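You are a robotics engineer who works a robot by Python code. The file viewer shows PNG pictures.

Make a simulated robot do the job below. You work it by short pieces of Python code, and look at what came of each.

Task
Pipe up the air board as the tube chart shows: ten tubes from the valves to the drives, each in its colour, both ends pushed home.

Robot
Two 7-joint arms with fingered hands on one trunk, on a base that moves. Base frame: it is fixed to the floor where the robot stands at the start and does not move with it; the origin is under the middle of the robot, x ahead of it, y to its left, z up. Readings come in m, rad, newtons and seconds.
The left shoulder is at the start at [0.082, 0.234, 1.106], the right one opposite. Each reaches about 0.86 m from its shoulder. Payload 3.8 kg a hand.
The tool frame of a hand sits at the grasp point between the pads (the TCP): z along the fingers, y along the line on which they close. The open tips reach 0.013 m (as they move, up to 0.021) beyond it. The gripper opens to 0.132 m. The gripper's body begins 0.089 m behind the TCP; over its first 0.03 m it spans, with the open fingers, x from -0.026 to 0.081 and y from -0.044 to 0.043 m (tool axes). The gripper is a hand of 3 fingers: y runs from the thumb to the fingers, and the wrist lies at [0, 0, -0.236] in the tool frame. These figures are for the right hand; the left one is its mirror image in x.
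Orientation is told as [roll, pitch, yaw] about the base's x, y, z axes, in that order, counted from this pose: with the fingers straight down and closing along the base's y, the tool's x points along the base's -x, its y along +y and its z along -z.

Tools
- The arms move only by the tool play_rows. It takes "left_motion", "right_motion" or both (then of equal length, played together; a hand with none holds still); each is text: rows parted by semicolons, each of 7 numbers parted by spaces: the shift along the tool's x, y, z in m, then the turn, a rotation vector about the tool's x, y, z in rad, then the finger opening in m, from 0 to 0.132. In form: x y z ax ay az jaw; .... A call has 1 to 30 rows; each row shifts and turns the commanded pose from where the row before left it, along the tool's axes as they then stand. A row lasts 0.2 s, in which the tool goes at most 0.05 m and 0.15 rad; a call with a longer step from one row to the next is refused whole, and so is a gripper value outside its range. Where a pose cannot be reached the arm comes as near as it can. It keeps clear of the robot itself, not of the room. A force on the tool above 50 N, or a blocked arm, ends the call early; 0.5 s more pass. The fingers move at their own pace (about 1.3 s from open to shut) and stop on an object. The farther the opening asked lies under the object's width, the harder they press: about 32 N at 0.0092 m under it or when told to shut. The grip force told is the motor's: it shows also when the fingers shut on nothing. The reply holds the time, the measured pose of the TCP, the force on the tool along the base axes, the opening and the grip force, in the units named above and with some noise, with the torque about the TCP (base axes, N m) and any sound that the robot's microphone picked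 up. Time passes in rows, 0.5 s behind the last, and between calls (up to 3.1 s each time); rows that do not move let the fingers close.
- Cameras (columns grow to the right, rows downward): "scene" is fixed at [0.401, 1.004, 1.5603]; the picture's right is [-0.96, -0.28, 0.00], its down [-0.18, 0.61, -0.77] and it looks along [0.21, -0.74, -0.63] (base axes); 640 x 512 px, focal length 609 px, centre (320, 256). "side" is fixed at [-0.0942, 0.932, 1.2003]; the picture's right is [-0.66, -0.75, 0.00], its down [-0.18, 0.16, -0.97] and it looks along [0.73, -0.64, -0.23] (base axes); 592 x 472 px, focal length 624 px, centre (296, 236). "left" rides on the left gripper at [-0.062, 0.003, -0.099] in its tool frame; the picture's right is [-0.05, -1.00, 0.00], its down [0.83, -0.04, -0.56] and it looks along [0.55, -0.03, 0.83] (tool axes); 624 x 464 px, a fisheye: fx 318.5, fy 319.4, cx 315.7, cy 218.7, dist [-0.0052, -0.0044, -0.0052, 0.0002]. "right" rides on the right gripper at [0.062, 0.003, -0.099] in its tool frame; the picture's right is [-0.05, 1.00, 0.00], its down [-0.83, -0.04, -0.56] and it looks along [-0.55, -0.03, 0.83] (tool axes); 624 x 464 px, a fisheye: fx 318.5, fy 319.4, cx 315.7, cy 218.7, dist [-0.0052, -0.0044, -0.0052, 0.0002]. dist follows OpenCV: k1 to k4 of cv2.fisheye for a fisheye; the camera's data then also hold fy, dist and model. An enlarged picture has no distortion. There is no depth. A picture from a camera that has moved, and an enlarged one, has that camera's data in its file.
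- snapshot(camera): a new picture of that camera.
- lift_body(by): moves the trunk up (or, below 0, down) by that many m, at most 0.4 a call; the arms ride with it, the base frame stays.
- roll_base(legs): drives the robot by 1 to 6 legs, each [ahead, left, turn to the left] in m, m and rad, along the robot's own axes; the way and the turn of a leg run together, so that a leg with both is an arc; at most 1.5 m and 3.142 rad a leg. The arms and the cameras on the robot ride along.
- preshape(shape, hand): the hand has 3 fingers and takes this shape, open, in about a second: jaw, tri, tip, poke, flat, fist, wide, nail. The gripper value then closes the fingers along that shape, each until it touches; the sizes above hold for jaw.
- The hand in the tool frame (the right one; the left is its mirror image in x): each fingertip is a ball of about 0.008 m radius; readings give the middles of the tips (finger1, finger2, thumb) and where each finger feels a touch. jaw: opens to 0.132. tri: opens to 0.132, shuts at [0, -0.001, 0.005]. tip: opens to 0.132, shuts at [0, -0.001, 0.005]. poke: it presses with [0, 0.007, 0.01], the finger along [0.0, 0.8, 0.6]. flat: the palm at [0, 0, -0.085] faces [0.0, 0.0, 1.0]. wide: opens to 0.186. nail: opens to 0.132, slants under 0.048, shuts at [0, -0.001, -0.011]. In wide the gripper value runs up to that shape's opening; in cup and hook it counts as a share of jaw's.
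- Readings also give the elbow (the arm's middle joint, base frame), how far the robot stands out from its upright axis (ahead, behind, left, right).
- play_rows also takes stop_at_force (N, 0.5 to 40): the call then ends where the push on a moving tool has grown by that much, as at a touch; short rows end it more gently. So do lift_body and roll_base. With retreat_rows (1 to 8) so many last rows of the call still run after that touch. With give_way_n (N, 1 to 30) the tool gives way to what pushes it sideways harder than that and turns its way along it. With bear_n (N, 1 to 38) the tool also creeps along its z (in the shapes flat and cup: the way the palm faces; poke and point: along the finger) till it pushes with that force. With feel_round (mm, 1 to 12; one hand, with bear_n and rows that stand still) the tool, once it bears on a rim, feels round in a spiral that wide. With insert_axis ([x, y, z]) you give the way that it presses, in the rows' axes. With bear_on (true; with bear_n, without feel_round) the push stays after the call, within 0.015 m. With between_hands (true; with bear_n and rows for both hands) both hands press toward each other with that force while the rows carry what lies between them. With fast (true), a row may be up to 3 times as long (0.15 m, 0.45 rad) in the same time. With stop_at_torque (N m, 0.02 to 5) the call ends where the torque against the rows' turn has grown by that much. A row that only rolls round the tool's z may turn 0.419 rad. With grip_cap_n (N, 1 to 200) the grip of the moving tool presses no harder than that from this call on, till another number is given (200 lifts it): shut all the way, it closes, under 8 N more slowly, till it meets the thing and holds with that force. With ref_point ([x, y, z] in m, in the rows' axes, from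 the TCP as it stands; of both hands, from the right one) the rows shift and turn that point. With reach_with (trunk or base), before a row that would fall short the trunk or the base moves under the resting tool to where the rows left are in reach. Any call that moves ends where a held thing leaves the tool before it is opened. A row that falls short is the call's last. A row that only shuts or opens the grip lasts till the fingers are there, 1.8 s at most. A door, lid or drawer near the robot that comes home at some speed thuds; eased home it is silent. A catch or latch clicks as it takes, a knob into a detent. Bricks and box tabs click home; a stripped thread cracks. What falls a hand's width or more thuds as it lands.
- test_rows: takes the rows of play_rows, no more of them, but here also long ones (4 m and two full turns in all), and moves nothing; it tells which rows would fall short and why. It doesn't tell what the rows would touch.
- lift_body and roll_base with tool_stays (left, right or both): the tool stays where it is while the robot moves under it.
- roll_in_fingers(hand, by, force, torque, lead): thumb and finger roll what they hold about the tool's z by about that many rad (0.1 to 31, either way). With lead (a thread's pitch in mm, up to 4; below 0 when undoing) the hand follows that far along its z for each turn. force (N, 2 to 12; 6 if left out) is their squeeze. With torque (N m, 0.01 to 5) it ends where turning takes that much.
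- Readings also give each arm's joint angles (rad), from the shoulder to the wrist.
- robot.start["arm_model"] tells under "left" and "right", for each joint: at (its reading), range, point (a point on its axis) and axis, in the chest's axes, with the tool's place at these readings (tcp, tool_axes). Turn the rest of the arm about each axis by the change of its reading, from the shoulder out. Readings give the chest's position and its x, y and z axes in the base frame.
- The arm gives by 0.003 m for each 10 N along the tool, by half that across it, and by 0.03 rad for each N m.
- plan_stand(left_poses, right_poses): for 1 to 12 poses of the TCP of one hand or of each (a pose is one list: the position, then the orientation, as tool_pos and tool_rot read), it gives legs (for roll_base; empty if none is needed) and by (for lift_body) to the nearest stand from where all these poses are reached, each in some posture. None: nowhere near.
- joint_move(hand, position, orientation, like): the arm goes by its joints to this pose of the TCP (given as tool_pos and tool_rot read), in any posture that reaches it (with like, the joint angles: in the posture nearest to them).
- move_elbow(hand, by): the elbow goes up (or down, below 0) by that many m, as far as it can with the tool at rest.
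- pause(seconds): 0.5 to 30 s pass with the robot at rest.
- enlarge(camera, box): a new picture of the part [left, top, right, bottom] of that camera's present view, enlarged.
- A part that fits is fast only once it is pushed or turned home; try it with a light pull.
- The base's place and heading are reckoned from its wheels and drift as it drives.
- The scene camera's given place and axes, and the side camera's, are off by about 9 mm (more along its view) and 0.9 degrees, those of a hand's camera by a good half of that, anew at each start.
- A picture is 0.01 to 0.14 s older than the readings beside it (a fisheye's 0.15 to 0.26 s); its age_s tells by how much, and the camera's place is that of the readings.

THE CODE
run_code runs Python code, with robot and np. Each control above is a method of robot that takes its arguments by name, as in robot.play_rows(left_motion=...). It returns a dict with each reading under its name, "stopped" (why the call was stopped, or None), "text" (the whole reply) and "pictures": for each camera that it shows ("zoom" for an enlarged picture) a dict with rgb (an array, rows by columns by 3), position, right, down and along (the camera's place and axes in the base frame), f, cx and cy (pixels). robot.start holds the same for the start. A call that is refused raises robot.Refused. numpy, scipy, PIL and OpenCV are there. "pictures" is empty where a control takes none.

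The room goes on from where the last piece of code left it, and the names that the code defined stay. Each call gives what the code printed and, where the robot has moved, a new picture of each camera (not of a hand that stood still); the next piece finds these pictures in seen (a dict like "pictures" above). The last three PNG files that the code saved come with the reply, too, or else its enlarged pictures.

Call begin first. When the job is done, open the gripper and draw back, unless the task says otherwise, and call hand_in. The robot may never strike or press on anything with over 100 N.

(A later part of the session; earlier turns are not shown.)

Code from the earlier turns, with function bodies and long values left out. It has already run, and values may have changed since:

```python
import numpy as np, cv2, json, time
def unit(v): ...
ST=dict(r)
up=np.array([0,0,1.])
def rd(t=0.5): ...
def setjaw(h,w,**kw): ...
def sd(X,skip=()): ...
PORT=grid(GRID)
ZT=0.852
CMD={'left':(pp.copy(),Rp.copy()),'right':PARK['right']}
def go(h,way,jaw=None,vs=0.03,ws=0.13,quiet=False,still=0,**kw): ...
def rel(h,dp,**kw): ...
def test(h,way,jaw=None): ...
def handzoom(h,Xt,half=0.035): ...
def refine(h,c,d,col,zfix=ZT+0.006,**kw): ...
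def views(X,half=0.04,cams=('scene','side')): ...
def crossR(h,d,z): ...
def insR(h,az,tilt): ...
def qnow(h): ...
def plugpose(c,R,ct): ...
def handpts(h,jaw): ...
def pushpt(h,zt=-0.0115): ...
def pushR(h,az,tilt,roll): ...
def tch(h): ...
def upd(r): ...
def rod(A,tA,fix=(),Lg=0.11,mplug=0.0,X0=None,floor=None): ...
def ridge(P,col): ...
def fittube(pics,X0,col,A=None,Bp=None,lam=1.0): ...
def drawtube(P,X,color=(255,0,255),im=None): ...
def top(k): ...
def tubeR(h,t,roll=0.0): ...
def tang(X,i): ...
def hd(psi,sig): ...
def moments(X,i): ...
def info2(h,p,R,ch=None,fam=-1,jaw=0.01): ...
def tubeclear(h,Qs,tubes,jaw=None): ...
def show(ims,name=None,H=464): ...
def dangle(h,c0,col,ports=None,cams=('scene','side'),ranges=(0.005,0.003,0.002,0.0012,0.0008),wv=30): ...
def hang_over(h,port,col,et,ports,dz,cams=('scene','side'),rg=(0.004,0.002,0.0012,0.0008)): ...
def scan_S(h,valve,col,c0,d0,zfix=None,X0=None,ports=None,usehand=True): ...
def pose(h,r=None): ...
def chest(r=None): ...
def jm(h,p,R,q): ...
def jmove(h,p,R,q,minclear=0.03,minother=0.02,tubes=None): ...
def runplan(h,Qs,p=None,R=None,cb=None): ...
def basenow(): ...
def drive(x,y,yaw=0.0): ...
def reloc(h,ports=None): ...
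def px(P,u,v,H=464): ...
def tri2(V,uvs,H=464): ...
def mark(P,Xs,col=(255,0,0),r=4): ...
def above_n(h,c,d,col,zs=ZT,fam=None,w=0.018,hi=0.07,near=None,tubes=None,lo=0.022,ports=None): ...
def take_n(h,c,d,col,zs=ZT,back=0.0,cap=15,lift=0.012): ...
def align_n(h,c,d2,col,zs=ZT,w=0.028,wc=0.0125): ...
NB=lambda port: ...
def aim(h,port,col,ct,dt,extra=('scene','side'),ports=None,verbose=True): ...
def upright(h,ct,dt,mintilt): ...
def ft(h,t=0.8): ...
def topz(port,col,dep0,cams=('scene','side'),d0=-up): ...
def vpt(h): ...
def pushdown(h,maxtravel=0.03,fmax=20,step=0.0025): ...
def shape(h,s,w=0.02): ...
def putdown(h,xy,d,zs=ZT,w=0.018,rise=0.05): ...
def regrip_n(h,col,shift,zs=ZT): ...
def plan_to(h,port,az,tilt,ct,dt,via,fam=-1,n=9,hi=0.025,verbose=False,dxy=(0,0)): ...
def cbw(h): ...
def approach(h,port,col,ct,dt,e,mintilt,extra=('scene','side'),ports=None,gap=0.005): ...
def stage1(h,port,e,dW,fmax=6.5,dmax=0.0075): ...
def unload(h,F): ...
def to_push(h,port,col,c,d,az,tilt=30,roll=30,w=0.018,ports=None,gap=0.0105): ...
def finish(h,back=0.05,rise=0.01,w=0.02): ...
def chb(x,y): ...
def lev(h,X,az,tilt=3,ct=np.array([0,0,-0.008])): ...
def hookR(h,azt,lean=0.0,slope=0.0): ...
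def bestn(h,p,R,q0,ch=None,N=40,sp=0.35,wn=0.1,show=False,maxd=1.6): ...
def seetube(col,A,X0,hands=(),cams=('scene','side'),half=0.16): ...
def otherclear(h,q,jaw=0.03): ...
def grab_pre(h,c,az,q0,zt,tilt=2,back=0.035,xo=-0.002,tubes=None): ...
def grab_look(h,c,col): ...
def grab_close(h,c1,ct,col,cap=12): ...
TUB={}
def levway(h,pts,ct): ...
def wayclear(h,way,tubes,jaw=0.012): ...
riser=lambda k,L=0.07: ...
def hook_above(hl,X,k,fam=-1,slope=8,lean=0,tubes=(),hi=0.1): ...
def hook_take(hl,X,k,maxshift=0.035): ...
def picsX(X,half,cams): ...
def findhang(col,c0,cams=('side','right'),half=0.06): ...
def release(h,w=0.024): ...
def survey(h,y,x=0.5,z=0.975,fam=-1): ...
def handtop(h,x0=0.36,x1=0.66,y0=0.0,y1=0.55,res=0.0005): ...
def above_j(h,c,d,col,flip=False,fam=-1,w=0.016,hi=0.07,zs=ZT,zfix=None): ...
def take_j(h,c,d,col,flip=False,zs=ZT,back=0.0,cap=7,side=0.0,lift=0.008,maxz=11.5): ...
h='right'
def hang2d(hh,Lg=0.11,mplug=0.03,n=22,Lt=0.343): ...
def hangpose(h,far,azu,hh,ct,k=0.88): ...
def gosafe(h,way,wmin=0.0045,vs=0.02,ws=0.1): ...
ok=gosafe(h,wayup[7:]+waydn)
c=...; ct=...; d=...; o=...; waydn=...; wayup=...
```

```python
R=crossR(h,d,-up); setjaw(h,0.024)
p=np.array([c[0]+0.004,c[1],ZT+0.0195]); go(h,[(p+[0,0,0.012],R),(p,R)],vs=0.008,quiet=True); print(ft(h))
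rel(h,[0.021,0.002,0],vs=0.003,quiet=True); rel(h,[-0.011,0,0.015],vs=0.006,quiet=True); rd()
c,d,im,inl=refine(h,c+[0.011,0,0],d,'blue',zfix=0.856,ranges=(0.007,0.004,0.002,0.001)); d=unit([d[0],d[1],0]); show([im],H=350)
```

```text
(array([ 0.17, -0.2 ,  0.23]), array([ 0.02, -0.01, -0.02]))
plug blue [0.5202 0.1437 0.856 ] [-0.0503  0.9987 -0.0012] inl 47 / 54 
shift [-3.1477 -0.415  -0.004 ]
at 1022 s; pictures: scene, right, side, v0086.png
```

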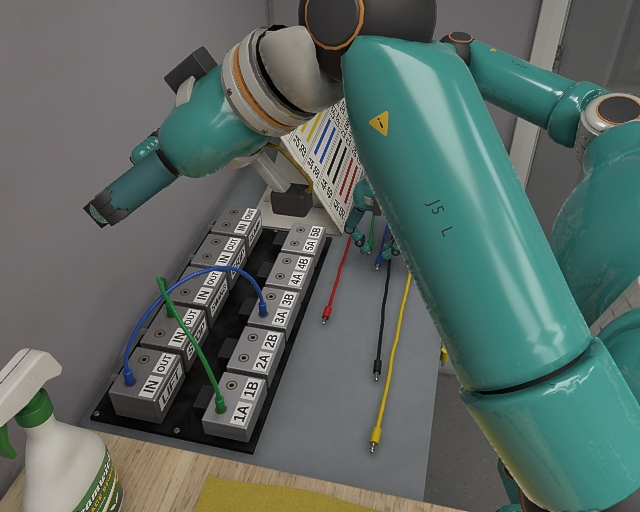

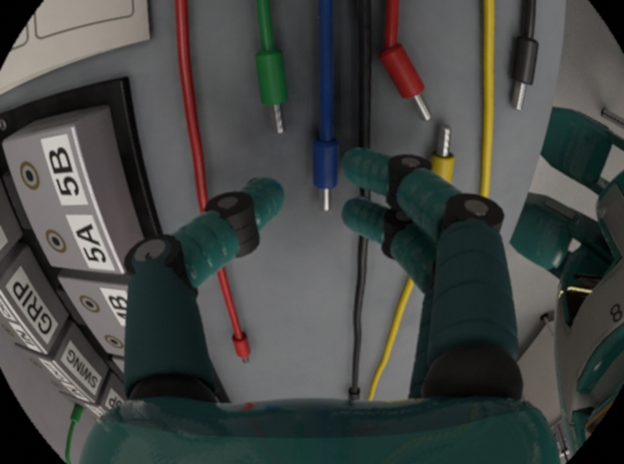

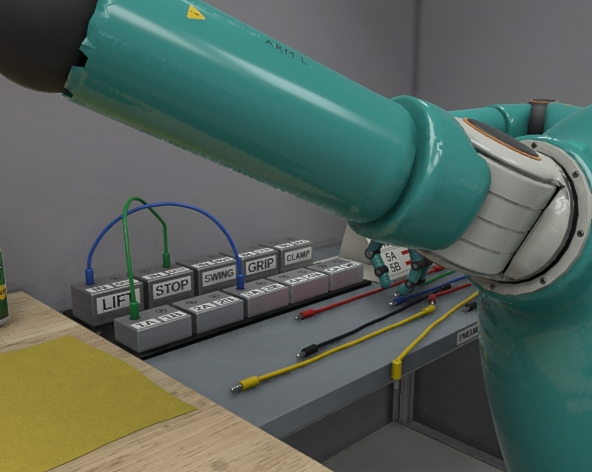

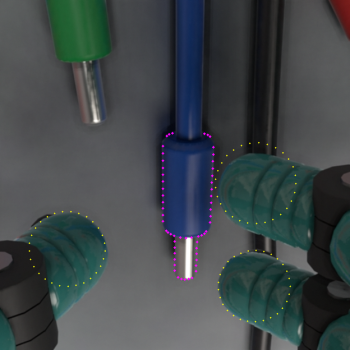

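```python
R=crossR(h,d,-up); p=np.array([c[0]+0.006,c[1],ZT+0.0195]); go(h,[(p+[0,0,0.012],R),(p,R)],vs=0.008,quiet=True)
rel(h,[0.012,0.0,0],vs=0.003,quiet=True); rel(h,[-0.009,0,0.015],vs=0.006,quiet=True); setjaw(h,0.017); rd()
c,d,im,inl=refine(h,c+[0.008,0,0],d,'blue',zfix=0.856,ranges=(0.005,0.003,0.002,0.001)); d=unit([d[0],d[1],0])
o=take_j(h,c,d,'blue',side=-0.001,lift=0.012)
def to_station(h,col,xy=(0.545,0.474),d=unit([-0.03,1,0]),via=()):
    z=CMD[h][0][2]
    if not gosafe(h,[(np.array([v[0],v[1],z]),crossR(h,d,-up)) for v in list(via)+[xy]],wmin=0.0035,vs=0.012): return None
    putdown(h,xy,d,rise=0.06); shape(h,'nail',0.018)
    c=np.array([xy[0],xy[1],0.856]); go(h,(np.array([c[0],c[1],ZT+0.019]),crossR(h,d,-up)),still=2,quiet=True); rd()
    c,d,im,inl=refine(h,c,d,col,zfix=0.856); return c,unit([d[0],d[1],0]),im
if o and ST[h+'_grip_width']>0.004:
    o=to_station(h,'blue',via=[(0.54,0.25),(0.545,0.36)])
    if o: c,d,im2=o; show([im,im2,views(np.array([0.52,0.15,0.86]),0.12,('side',))[0]['rgb']],H=350)
```

```text
plug blue [0.5252 0.1448 0.856 ] [-0.0421  0.9991  0.0007] inl 48 / 54 
shift [-3.0075  1.1799 -0.0021]
tips z-zs [7.3 7.7 8.8]
w 0.0081 5.4 [[0.0104, 0.006, 0.0073], [-0.0103, 0.0063, 0.007], [0.0002, -0.0057, 0.0073]]
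plug blue [0.0009 0.0003 0.0079] [-0.9999 -0.0124  0.0097] inl 38 / 43 
8.1 8.1 8.1 
probe 6.9 of 10.0 mm stopped F [-0.5, 0.3, 0.4] touch [[0.0111, 0.0067, 0.0066], [-0.0099, 0.0051, 0.0066], [0.0002, -0.0057, 0.0076]] []
plug blue [0.5461 0.4742 0.856 ] [-0.0189  0.9998  0.0025] inl 41 / 53 
shift [1.111  0.1847 0.0231]
at 1051 s; pictures: scene, right, side, v0087.png
```

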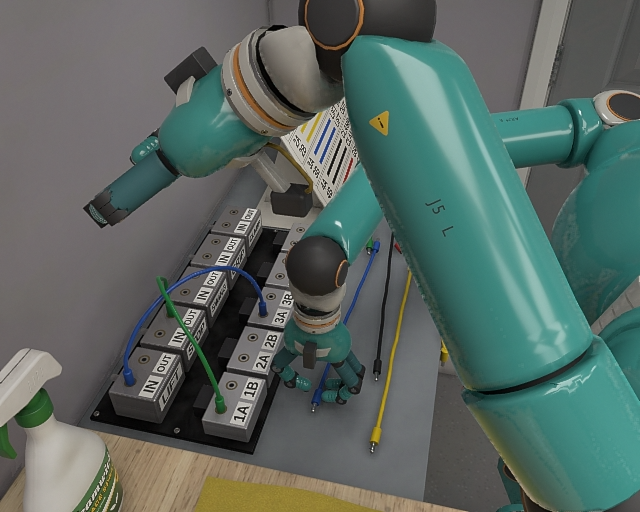

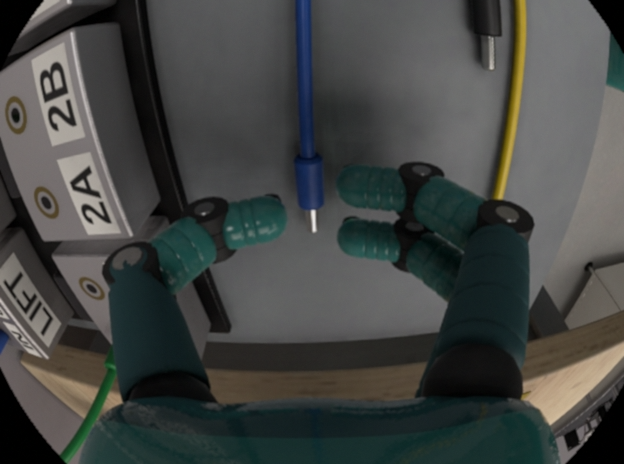

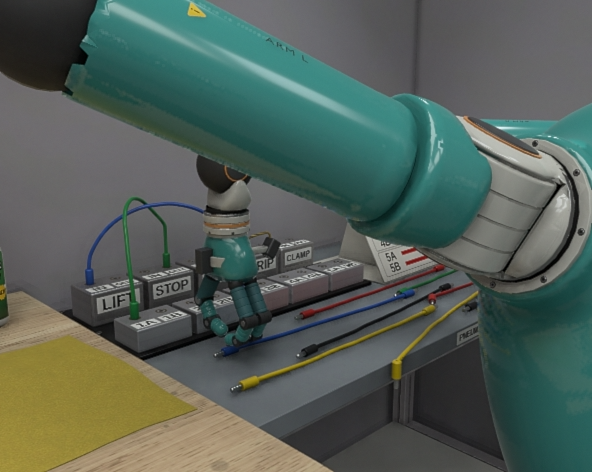

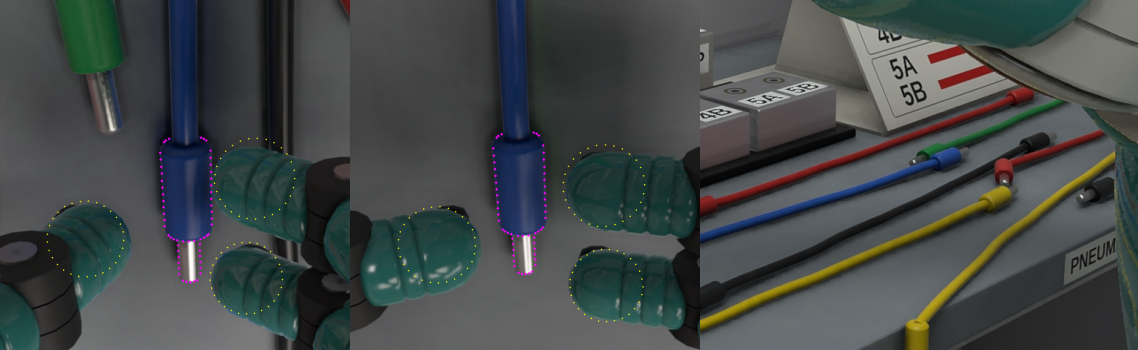

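```python
robot.snapshot(camera='scene')
from PIL import Image
P=robot.snapshot(camera='scene')['pictures']['scene']
Image.fromarray(P['rgb']).resize((1280,1024)).save('s.png')
```

```text
at 1051 s; pictures: s.png
```

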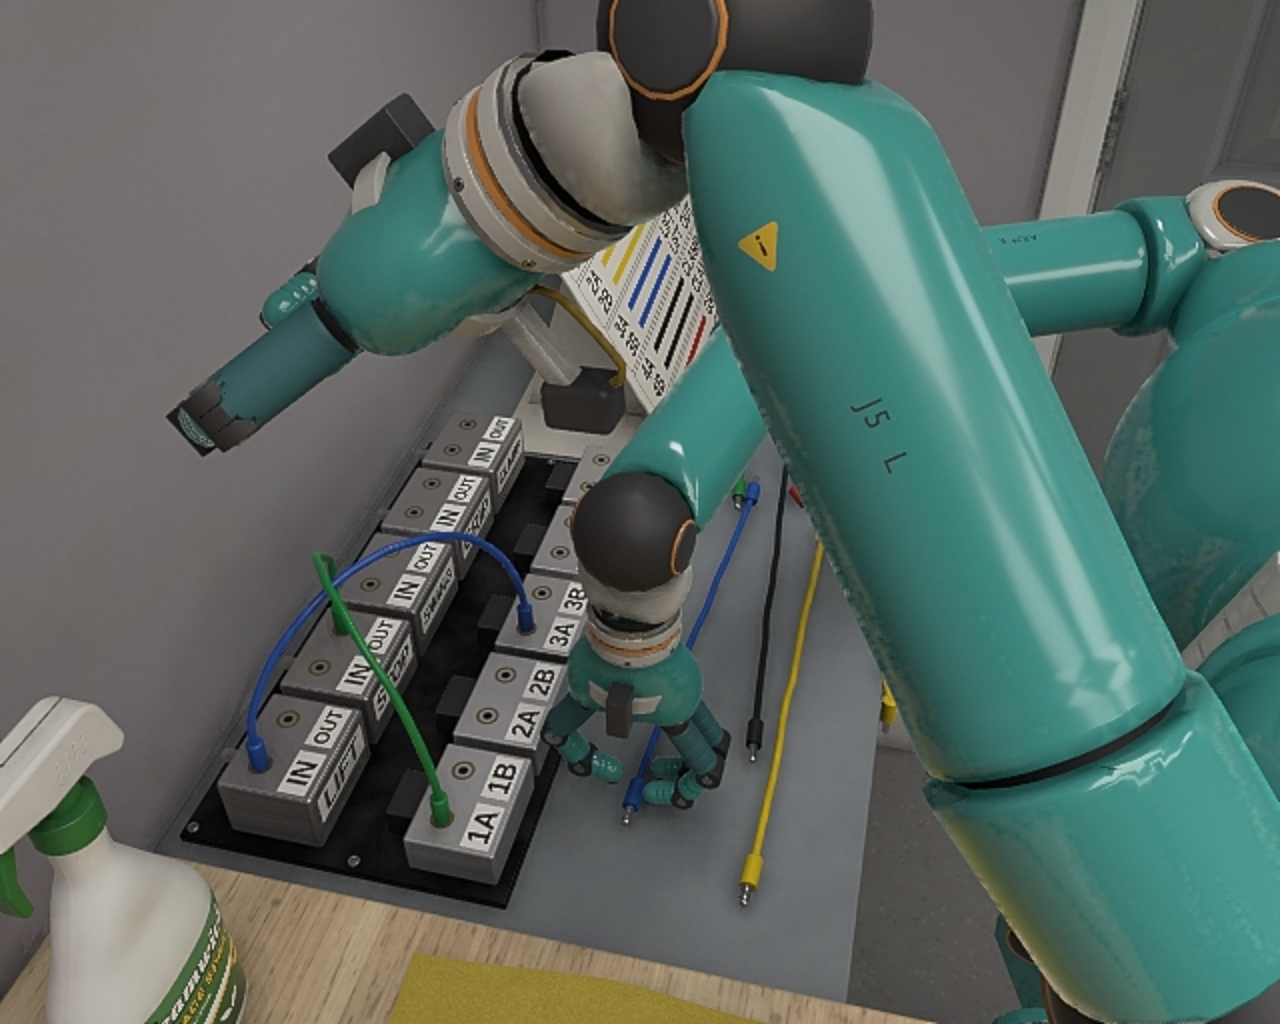

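```python
out=take_n(h,c,d,'blue',back=0.0005)
if out is not None:
    ct,dt,ims=out; print(np.round(ct*1e3,1),np.round(dt,3)); show(ims+[views(c,0.05,('side',))[0]['rgb']])
```

```text
probe 14.3 of 24.0 mm stopped F [-0.4, -0.4, 0.3] touch [[0.0118, 0.017, -0.0022], None, None] []
tips z-zs [6.3 6.6 7.1] tcp z-zs -4.5
w 0.0066 10.3 [[0.012, 0.0108, -0.0103], [-0.0121, 0.0109, -0.0111], [0.0003, -0.0136, -0.012]] [[0.0105, 0.0052, -0.0098], [-0.0086, 0.0056, -0.0095], [-0.0006, -0.0071, -0.0098]]
plug blue [ 0.0004 -0.0004 -0.0081] [-1.      0.0048 -0.0079] inl 43 / 45 
[ 0.4 -0.4 -8.1] [-1.     0.005 -0.008]
at 1058 s; pictures: scene, right, side, v0088.png
```

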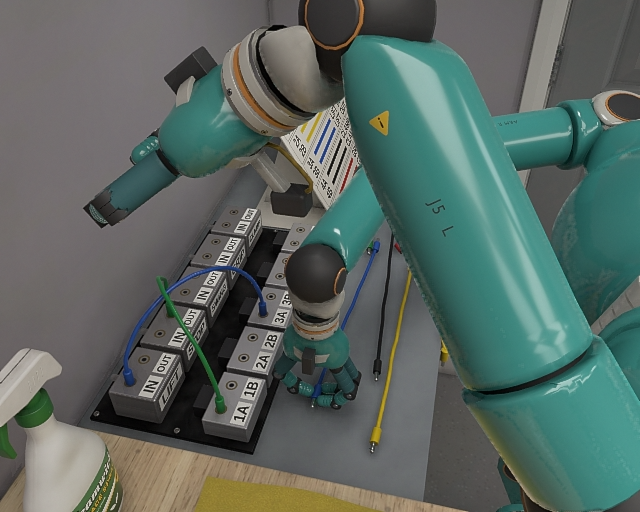

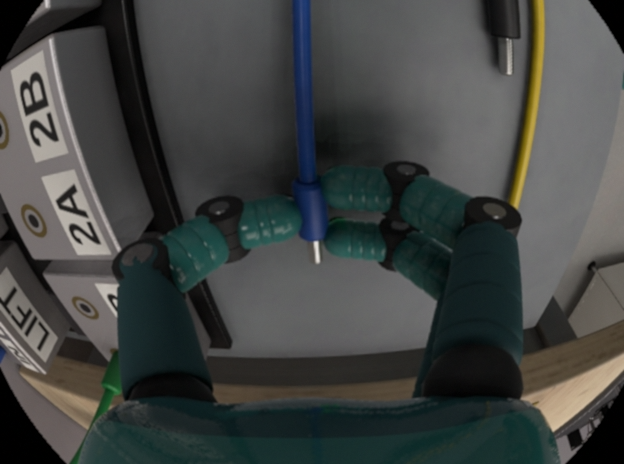

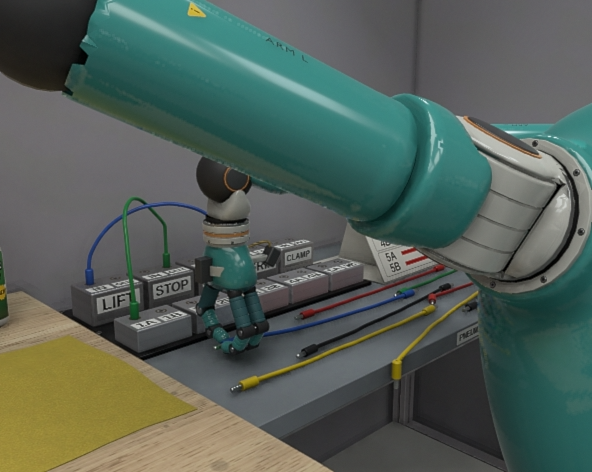

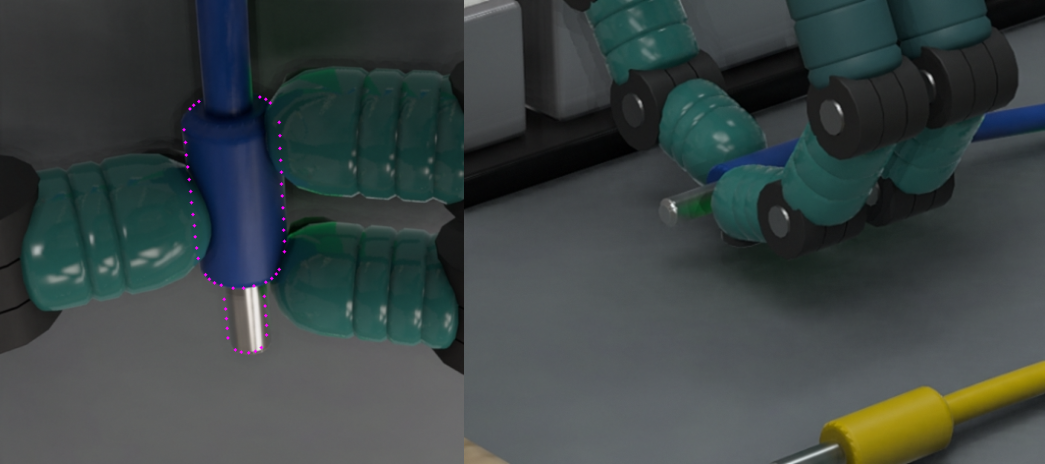

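```python
ct,dt,ims=regrip_n(h,'blue',-0.0013); print(np.round(ct*1e3,1),np.round(dt,3)); show(ims)
print(np.round(qnow(h),2))
```

```text
w 0.0079 14.9 [[0.0109, 0.0063, -0.0103], [-0.0109, 0.0055, -0.0108], [-0.0002, -0.0056, -0.0102]]
plug blue [-0.0013 -0.0003 -0.0082] [-0.9994 -0.0298 -0.0183] inl 35 / 41 
[-1.3 -0.3 -8.2] [-0.999 -0.03  -0.018]
[ 2.06  0.04 -1.32  1.01  1.57 -1.54 -1.76]
at 1068 s; pictures: scene, side, v0089.png
```

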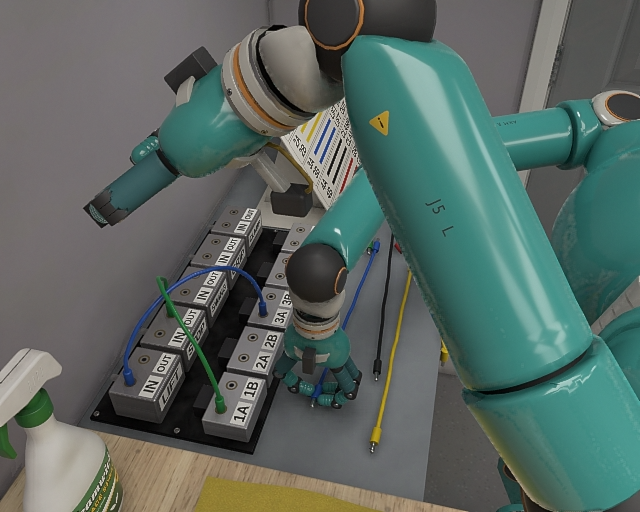

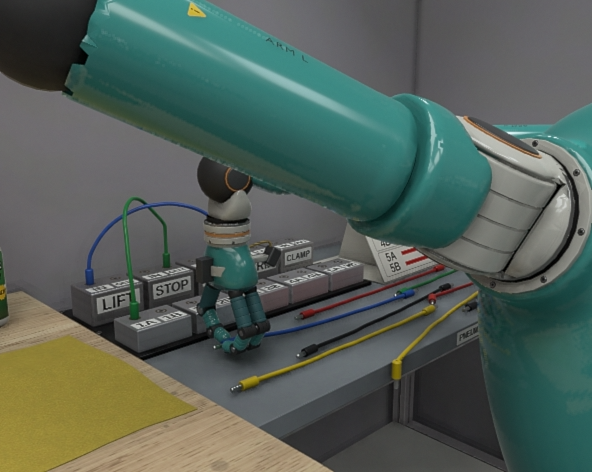

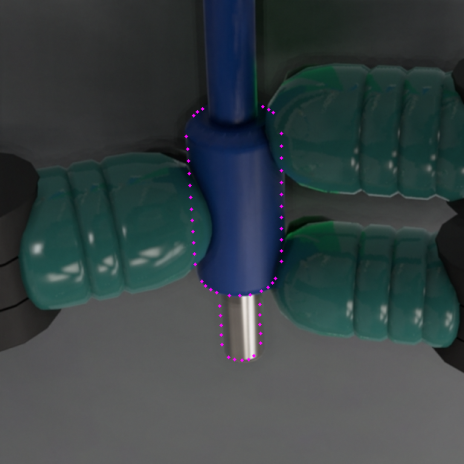

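```python
rel(h,[0,0,0.045],vs=0.012,quiet=True); print(ST[h+'_grip_width'])
for az in (15,20,25,30):
    Ri=insR(h,az,3); p_,_=plugpose(PORT['3B']+[0,0,0.026-0.008],Ri,ct); H=handpts(h,0.018); X=p_+H[:,:3]@Ri.T
    T=np.vstack([TUB['b_a'],(TUB['b_a'][1:]+TUB['b_a'][:-1])/2]); dd=(np.linalg.norm(X[:,None]-T[None],axis=-1)-H[:,3:4]-0.003)
    print(az,'tube %.1f'%(dd.min()*1e3),np.unravel_index(dd.argmin(),dd.shape),'room %.1f'%((sd(X)[0]-H[:,3]).min()*1e3))
Qs,pi_,Ri,ok=plan_to(h,'3B',24,3,ct,dt,via=[(0.55,0.42,0.955),(0.575,0.345,0.975)],dxy=(-0.03,-0.015),verbose=True)
print(ok,'tubeclear',tubeclear(h,Qs,list(TUB.values()),jaw=0.012))
```

```text
0.0079
15 tube 6.5 (np.int64(19), np.int64(0)) room -3.7
20 tube 10.0 (np.int64(19), np.int64(0)) room -3.7
25 tube 13.4 (np.int64(19), np.int64(0)) room -3.7
30 tube 16.7 (np.int64(19), np.int64(0)) room -3.7
right [ 2.05  0.59 -2.06  1.99 -0.25 -1.46 -2.42] marg 0.50 clear 0.032 elbow [0.5  0.01 1.13]
[ 2.17  0.12 -1.32  1.25  1.43 -1.64 -1.84] [0.546 0.456 0.926] pin [-0.24  0.96 -0.12] z [ 0.26 -0.08 -0.96] clr 0.033 valves other 0.192
[ 2.21  0.17 -1.38  1.49  1.25 -1.68 -1.91] [0.548 0.438 0.94 ] pin [-0.42  0.85 -0.31] z [ 0.5  -0.09 -0.86] clr 0.052 valves other 0.168
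[ 2.25  0.23 -1.46  1.73  1.07 -1.7  -1.98] [0.55  0.42  0.955] pin [-0.51  0.69 -0.51] z [ 0.69 -0.04 -0.72] clr 0.068 table other 0.151
[ 2.26  0.32 -1.56  1.94  0.87 -1.71 -2.06] [0.558 0.395 0.962] pin [-0.52  0.53 -0.67] z [ 0.82  0.04 -0.58] clr 0.076 table other 0.151
[ 2.26  0.42 -1.66  2.11  0.65 -1.7  -2.13] [0.567 0.37  0.968] pin [-0.48  0.39 -0.78] z [ 0.88  0.15 -0.44] clr 0.079 valves other 0.172
[ 2.25  0.52 -1.76  2.24  0.43 -1.68 -2.2 ] [0.575 0.345 0.975] pin [-0.41  0.28 -0.87] z [ 0.91  0.25 -0.33] clr 0.073 valves other 0.212
[ 2.21  0.57 -1.88  2.25  0.2  -1.63 -2.28] [0.595 0.332 0.964] pin [-0.32  0.19 -0.93] z [ 0.92  0.31 -0.24] clr 0.051 valves other 0.257
[ 2.17  0.61 -1.98  2.22 -0.01 -1.58 -2.35] [0.615 0.32  0.954] pin [-0.21  0.1  -0.97] z [ 0.92  0.36 -0.15] clr 0.036 valves other 0.297
[ 2.13  0.63 -2.08  2.16 -0.21 -1.55 -2.42] [0.635 0.307 0.943] pin [-0.08 -0.   -1.  ] z [ 0.91  0.41 -0.05] clr 0.029 valves other 0.337
clear 0.029 other 0.151
True tubeclear 0.04948199502129317
at 1069 s; pictures: scene, right, side
```

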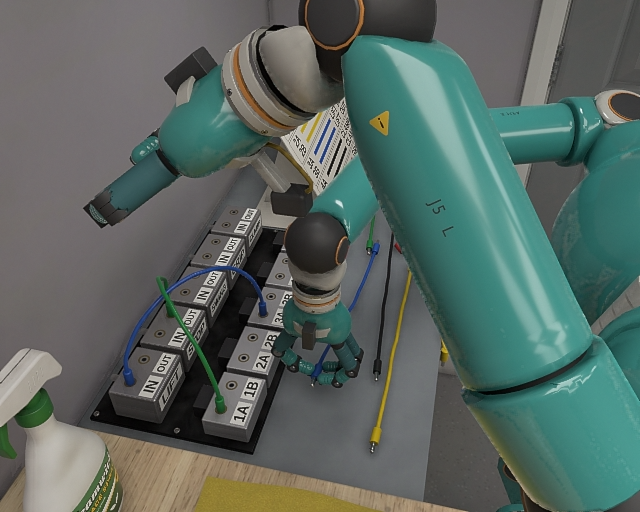

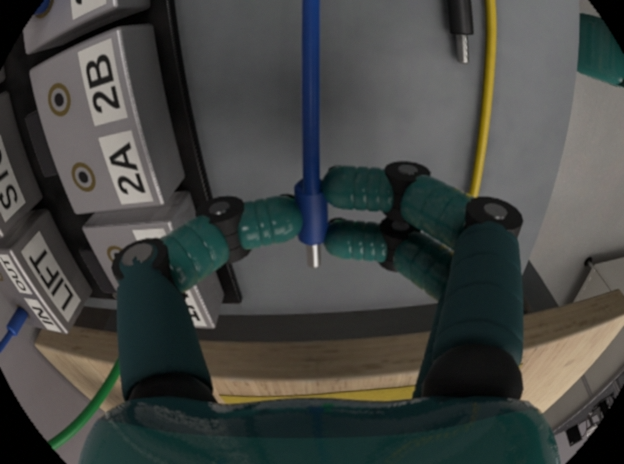

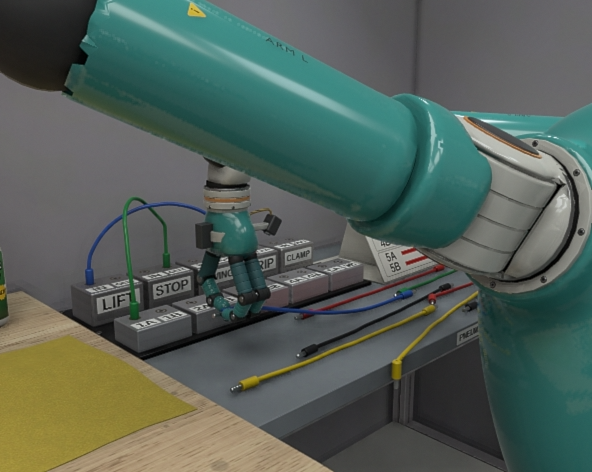

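```python
ok=runplan(h,Qs,pi_,Ri,cb=cbw(h)); rd()
print(ok)
if ok:
    ct,dt,e,dW,ims=aim(h,'3B','blue',ct,dt,ports=['3B','4A','4B','SWING_OUT','SWING_IN','GRIP_IN']); show(ims)
```

```text
7.5 7.4 7.8 7.2 7.1 7.1 7.1 6.5 6.5 right at [0.6422 0.3098 0.9437] cmd-meas [0.5 0.2 0.1] 0.3deg F [0.4, 0.0, -0.3] w 0.0065 g 15.0 q [ 2.15  0.63 -2.09  2.16 -0.2  -1.56 -2.41]
True
locate [('SWING_OUT', 0.9), ('GRIP_IN', 0.91)] dp [0.3 0.4 1.6] dr [ 0.07 -0.07 -0.01] res 0.07
ct [-0.5 -0.5 -8. ] dt [-0.998 -0.048 -0.038] tip-port [-32.6 -14.5  27.1] d [-0.1    0.008 -0.995] inl 85
at 1079 s; pictures: scene, right, side, v0090.png
```

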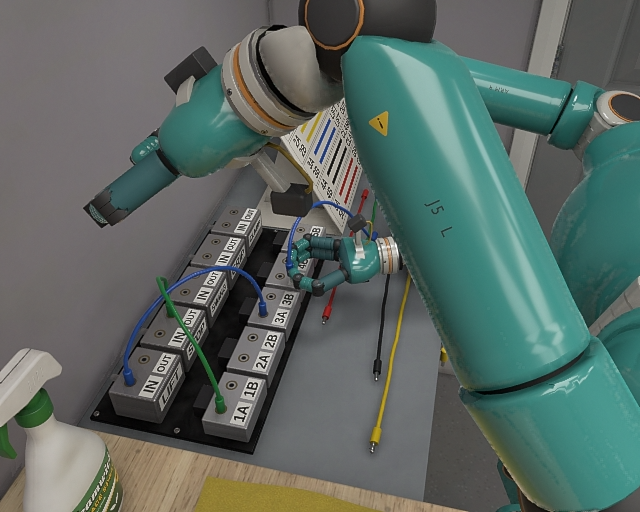

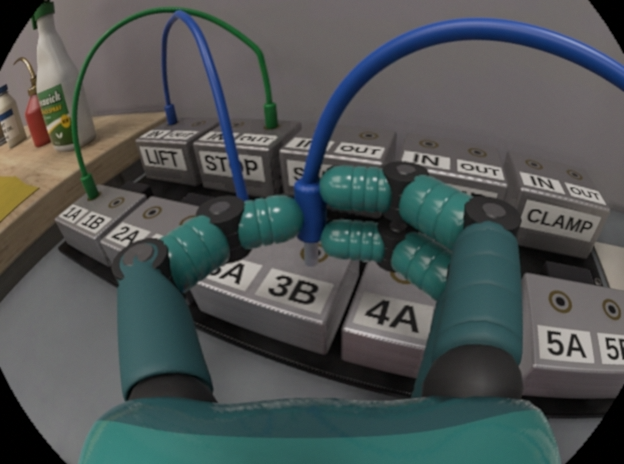

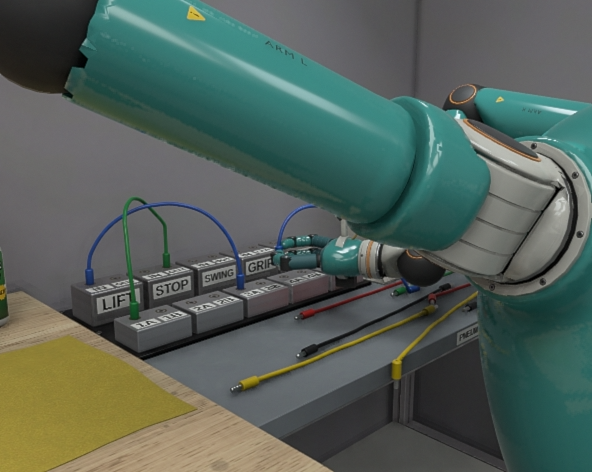

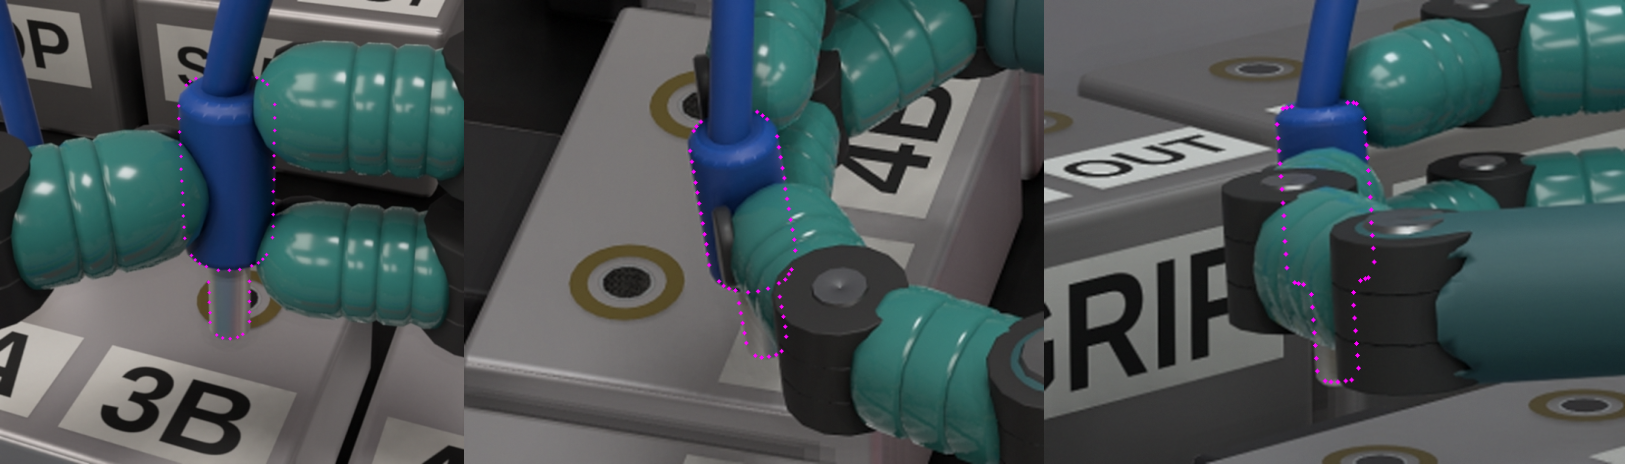

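```python
rel(h,[-e[0]*0.8,-e[1]*0.8,-0.006],vs=0.01,quiet=True); e=e+np.array([-e[0]*0.8,-e[1]*0.8,-0.006])
PP=['3B','4A','4B','SWING_OUT','SWING_IN','GRIP_IN','GRIP_OUT','5A']
ct,dt,e,dW,ims,jump=approach(h,'3B','blue',ct,dt,e,1.5,ports=PP); print(ST[h+'_grip_width']); show(ims)
```

```text
locate [('3B', 0.84), ('SWING_OUT', 0.89), ('GRIP_IN', 0.89), ('GRIP_OUT', 0.89)] dp [-0.2 -0.2  1.8] dr [ 0.06 -0.06 -0.14] res 0.05
ct [-0.7 -0.6 -7.6] dt [-0.998 -0.063 -0.025] tip-port [-0.5  1.4  5.8] d [-0.052 -0.003 -0.999] inl 79
in-hand tip change 0.8 mm
0.0064
at 1082 s; pictures: scene, right, side, v0091.png
```

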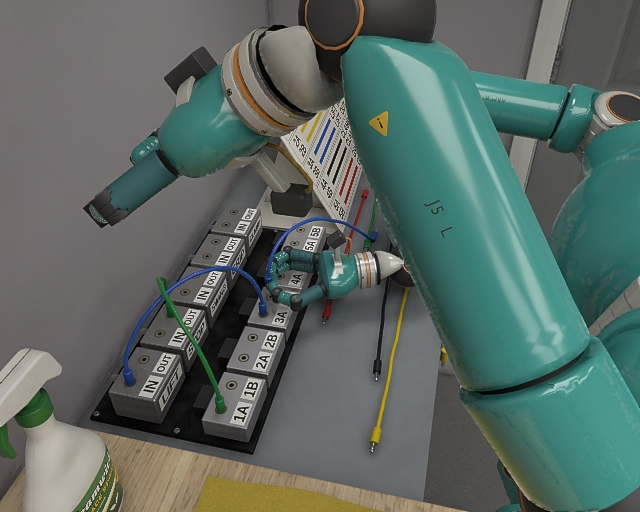

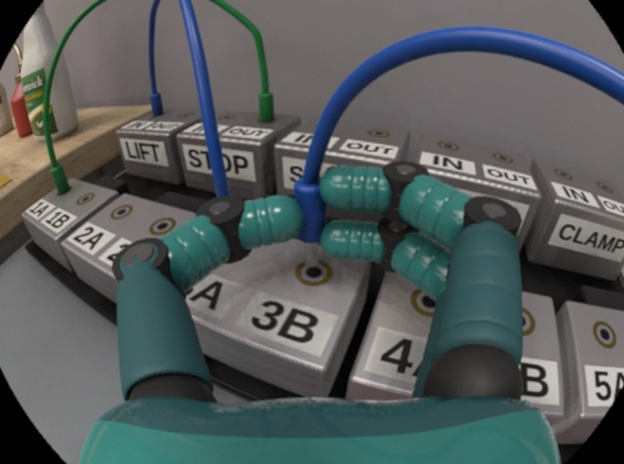

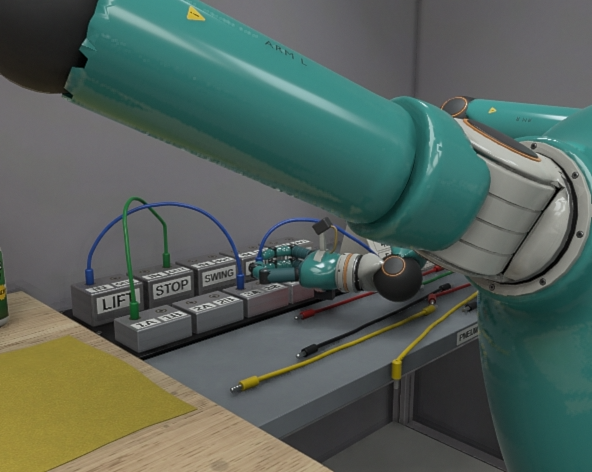

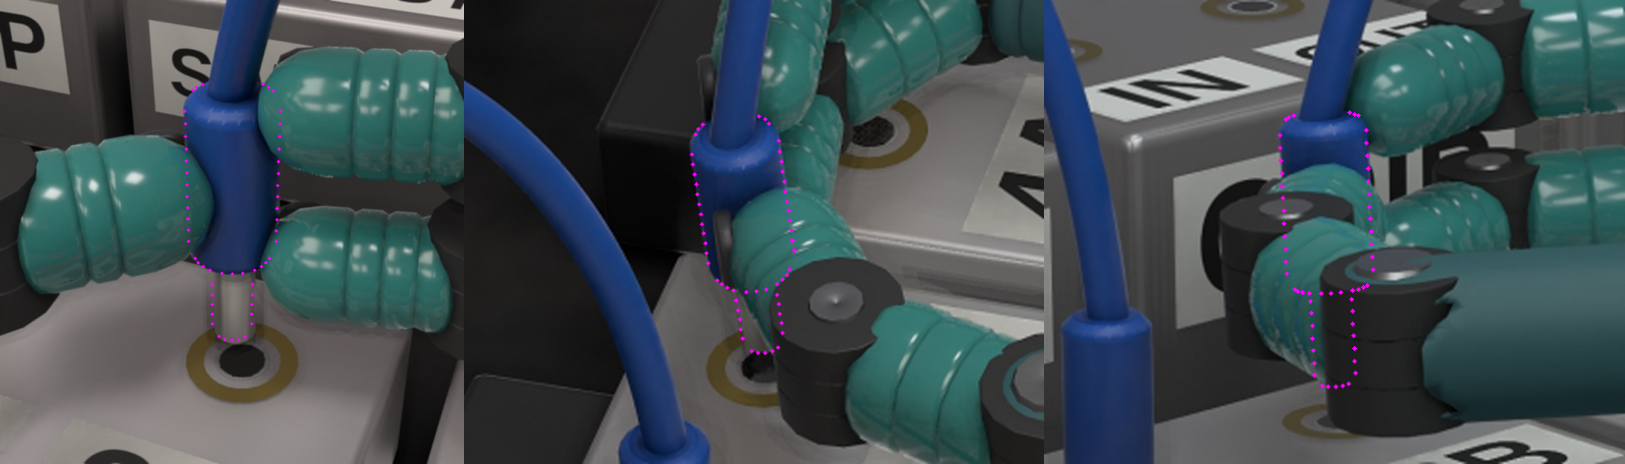

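```python
dep,F=stage1(h,'3B',e,dW)
c,d,ims=topz('3B','blue',dep); show(ims+[handzoom(h,ct,0.035)['rgb']])
```

```text
0.2/0.1 F[0.4, -0.1, 0.2] T0.03 w6.4
1.4/0.4 F[-0.8, 0.1, 1.7] T0.06 w6.4
2.6/2.0 F[-0.7, 1.1, 1.1] T0.08 w6.4
3.8/3.0 F[-0.5, 0.4, 1.4] T0.01 w6.3
5.0/3.1 F[-0.7, 0.9, 3.2] T0.06 w6.2
6.2/4.0 F[-0.5, 0.5, 3.7] T0.06 w6.2
7.4/4.9 F[-0.3, 1.1, 4.3] T0.06 w5.8
8.6/6.9 F[-0.1, 0.9, 2.9] T0.02 w5.7
9.8/7.7 F[-0.2, 0.5, 3.5] T0.04 w5.7
3B depth 8.1 lean [ 1.4 -0.1] inl 47
at 1091 s; pictures: scene, right, side, v0092.png
```

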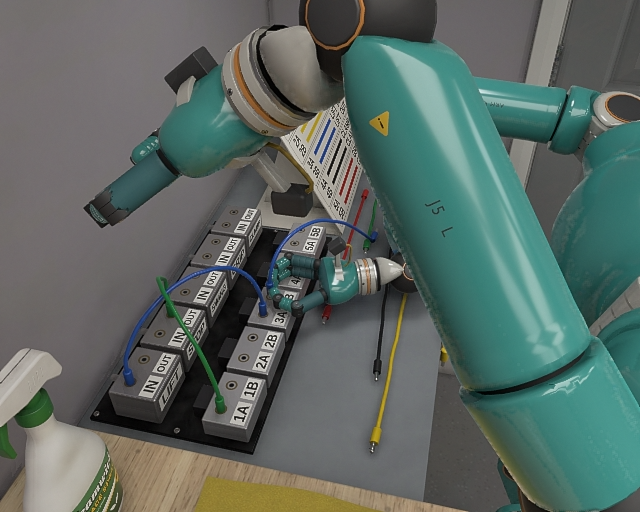

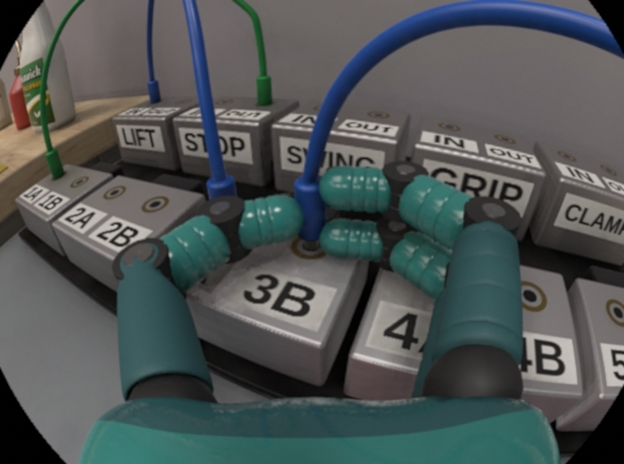

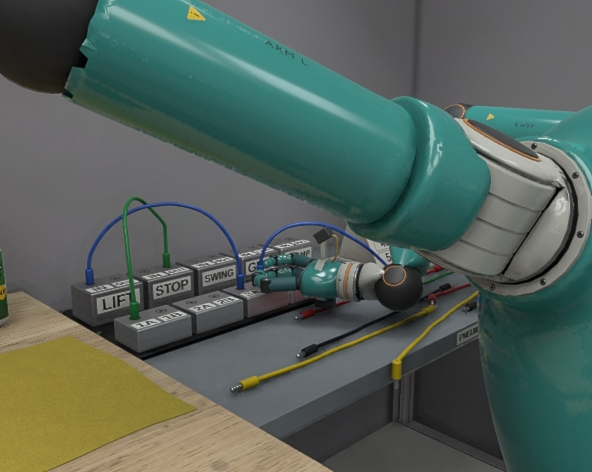

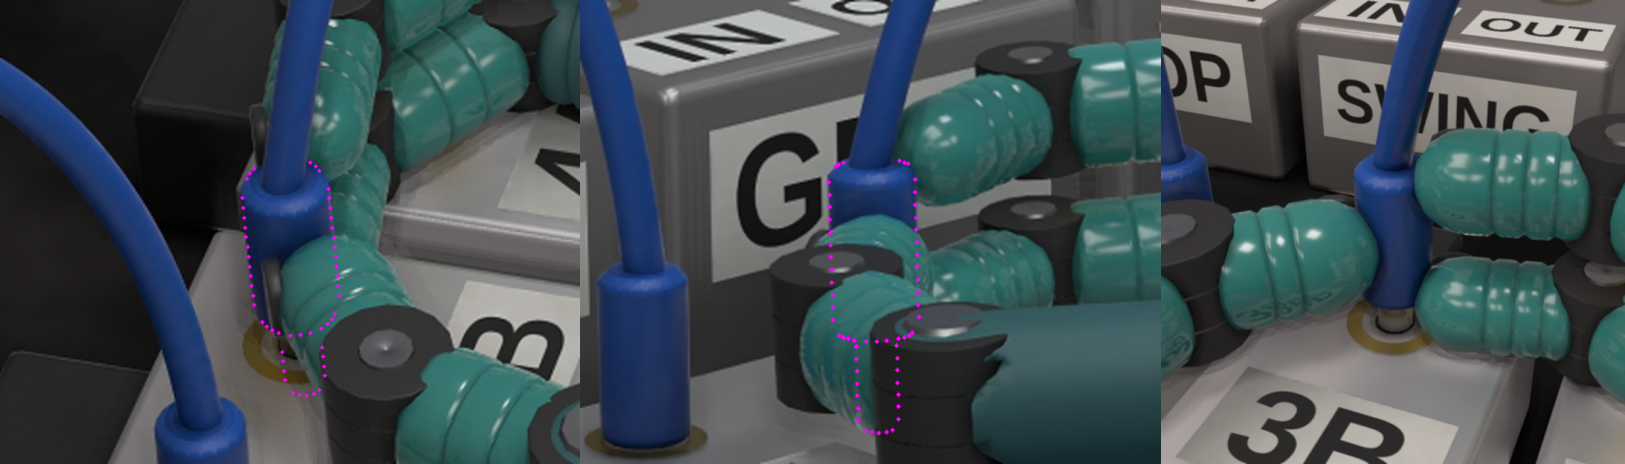

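```python
def poseclear(h,p,R,tubes,jaw):
    H=handpts(h,jaw); X=p+H[:,:3]@R.T; o=[]
    for T in tubes:
        T=np.vstack([T,(T[1:]+T[:-1])/2]); o.append((np.linalg.norm(X[:,None]-T[None],axis=-1)-H[:,3:4]-0.003).min())
    return np.round(np.array(o+[(sd(X)[0]-H[:,3]).min()])*1e3,1)
for az in (24,30):
    Rp=pushR(h,az,30,30); tg=c-0.01185*d+[0,0,0.0105]
    print(az,poseclear(h,tg-Rp@vpt(h),Rp,list(TUB.values()),0.018))
unload(h,F)
ptop=to_push(h,'3B','blue',c,d,26,ports=['4A','4B','SWING_OUT','SWING_IN','GRIP_IN','GRIP_OUT','2B','2A'])
print(ptop); show([handzoom(h,vpt(h),0.035)['rgb']]+[P['rgb'] for P in views(PORT['3B']+[0,0,0.025],0.04)])
```

```text
24 [137.3  15.3  18.7]
30 [136.3  17.8  18.7]
notch error [-0.8 -0.  -0.6]
[0.6659 0.3219 0.9218]
at 1099 s; pictures: scene, right, side, v0093.png
```

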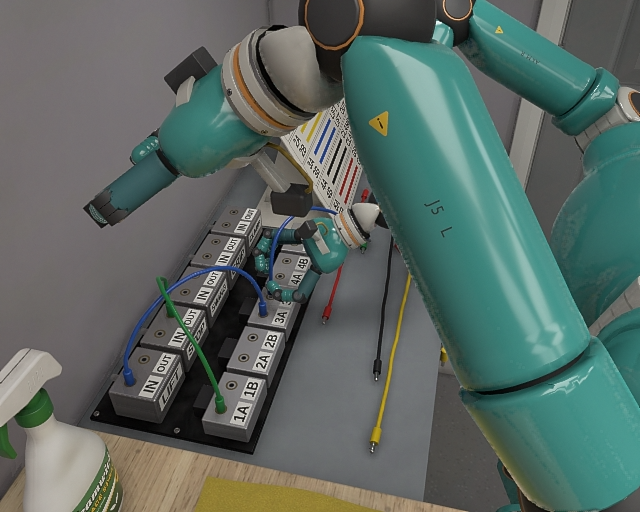

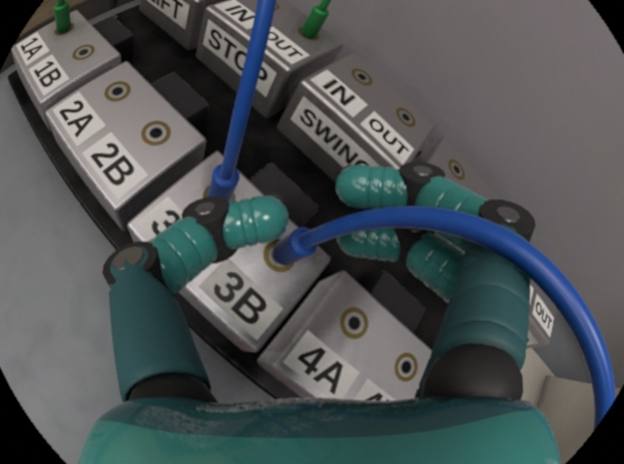

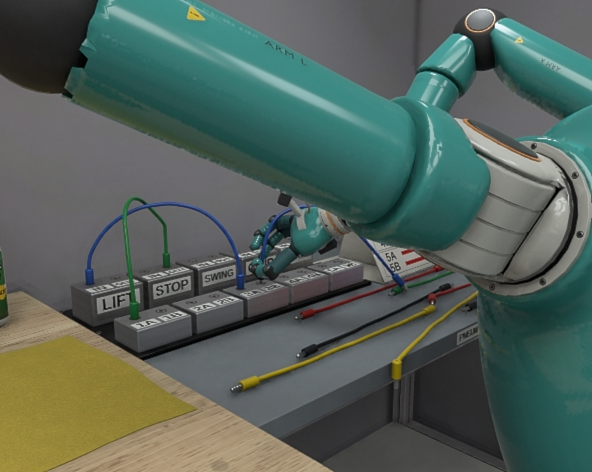

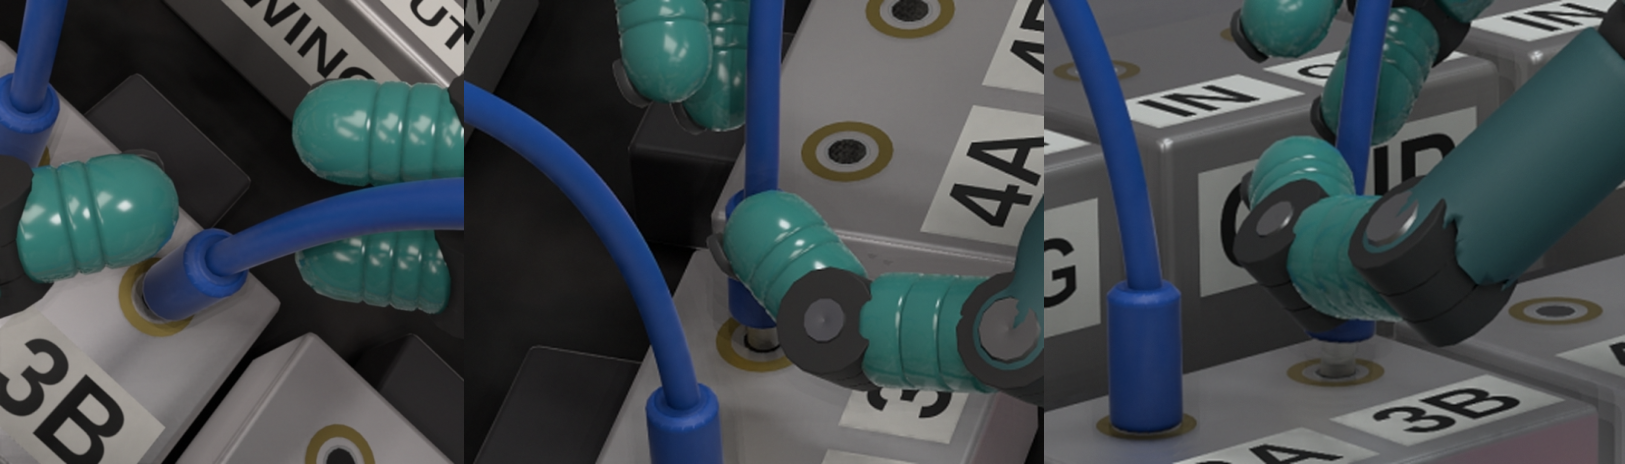

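```python
setjaw(h,0.0,grip_cap_n=14); print(ST[h+'_grip_width'])
sn=pushdown(h)
print(sn)
if sn: release(h)
c,d,ims=topz('3B','blue',0.0143); show(ims+[handzoom(h,vpt(h),0.05)['rgb']])
```

```text
0.0001
1.0mm F[0.4, -0.4, 2.6] w0.1 
2.4mm F[-0.8, -0.2, 3.7] w0.1 
3.2mm F[-0.5, 0.0, 6.0] w0.1 
4.3mm F[-0.8, -0.3, 7.5] w0.1 
5.6mm F[-0.3, 0.6, 10.5] w0.1 
8.6mm F[-0.7, 0.3, 10.5] w0.1 ['heard: snap']
True
right at [0.6778 0.329  0.9187] cmd-meas [ 0.1  0.1 -7.7] 0.7deg F [-1.7, 0.6, 12.3] w 0.0001 g 14.2 q [ 2.5   0.57 -2.24  2.    0.33 -0.89 -2.88]
home push [-1.61  0.44 12.24]
3B depth 14.6 lean [0.2 0. ] inl 33
at 1113 s; pictures: scene, right, side, v0094.png
```

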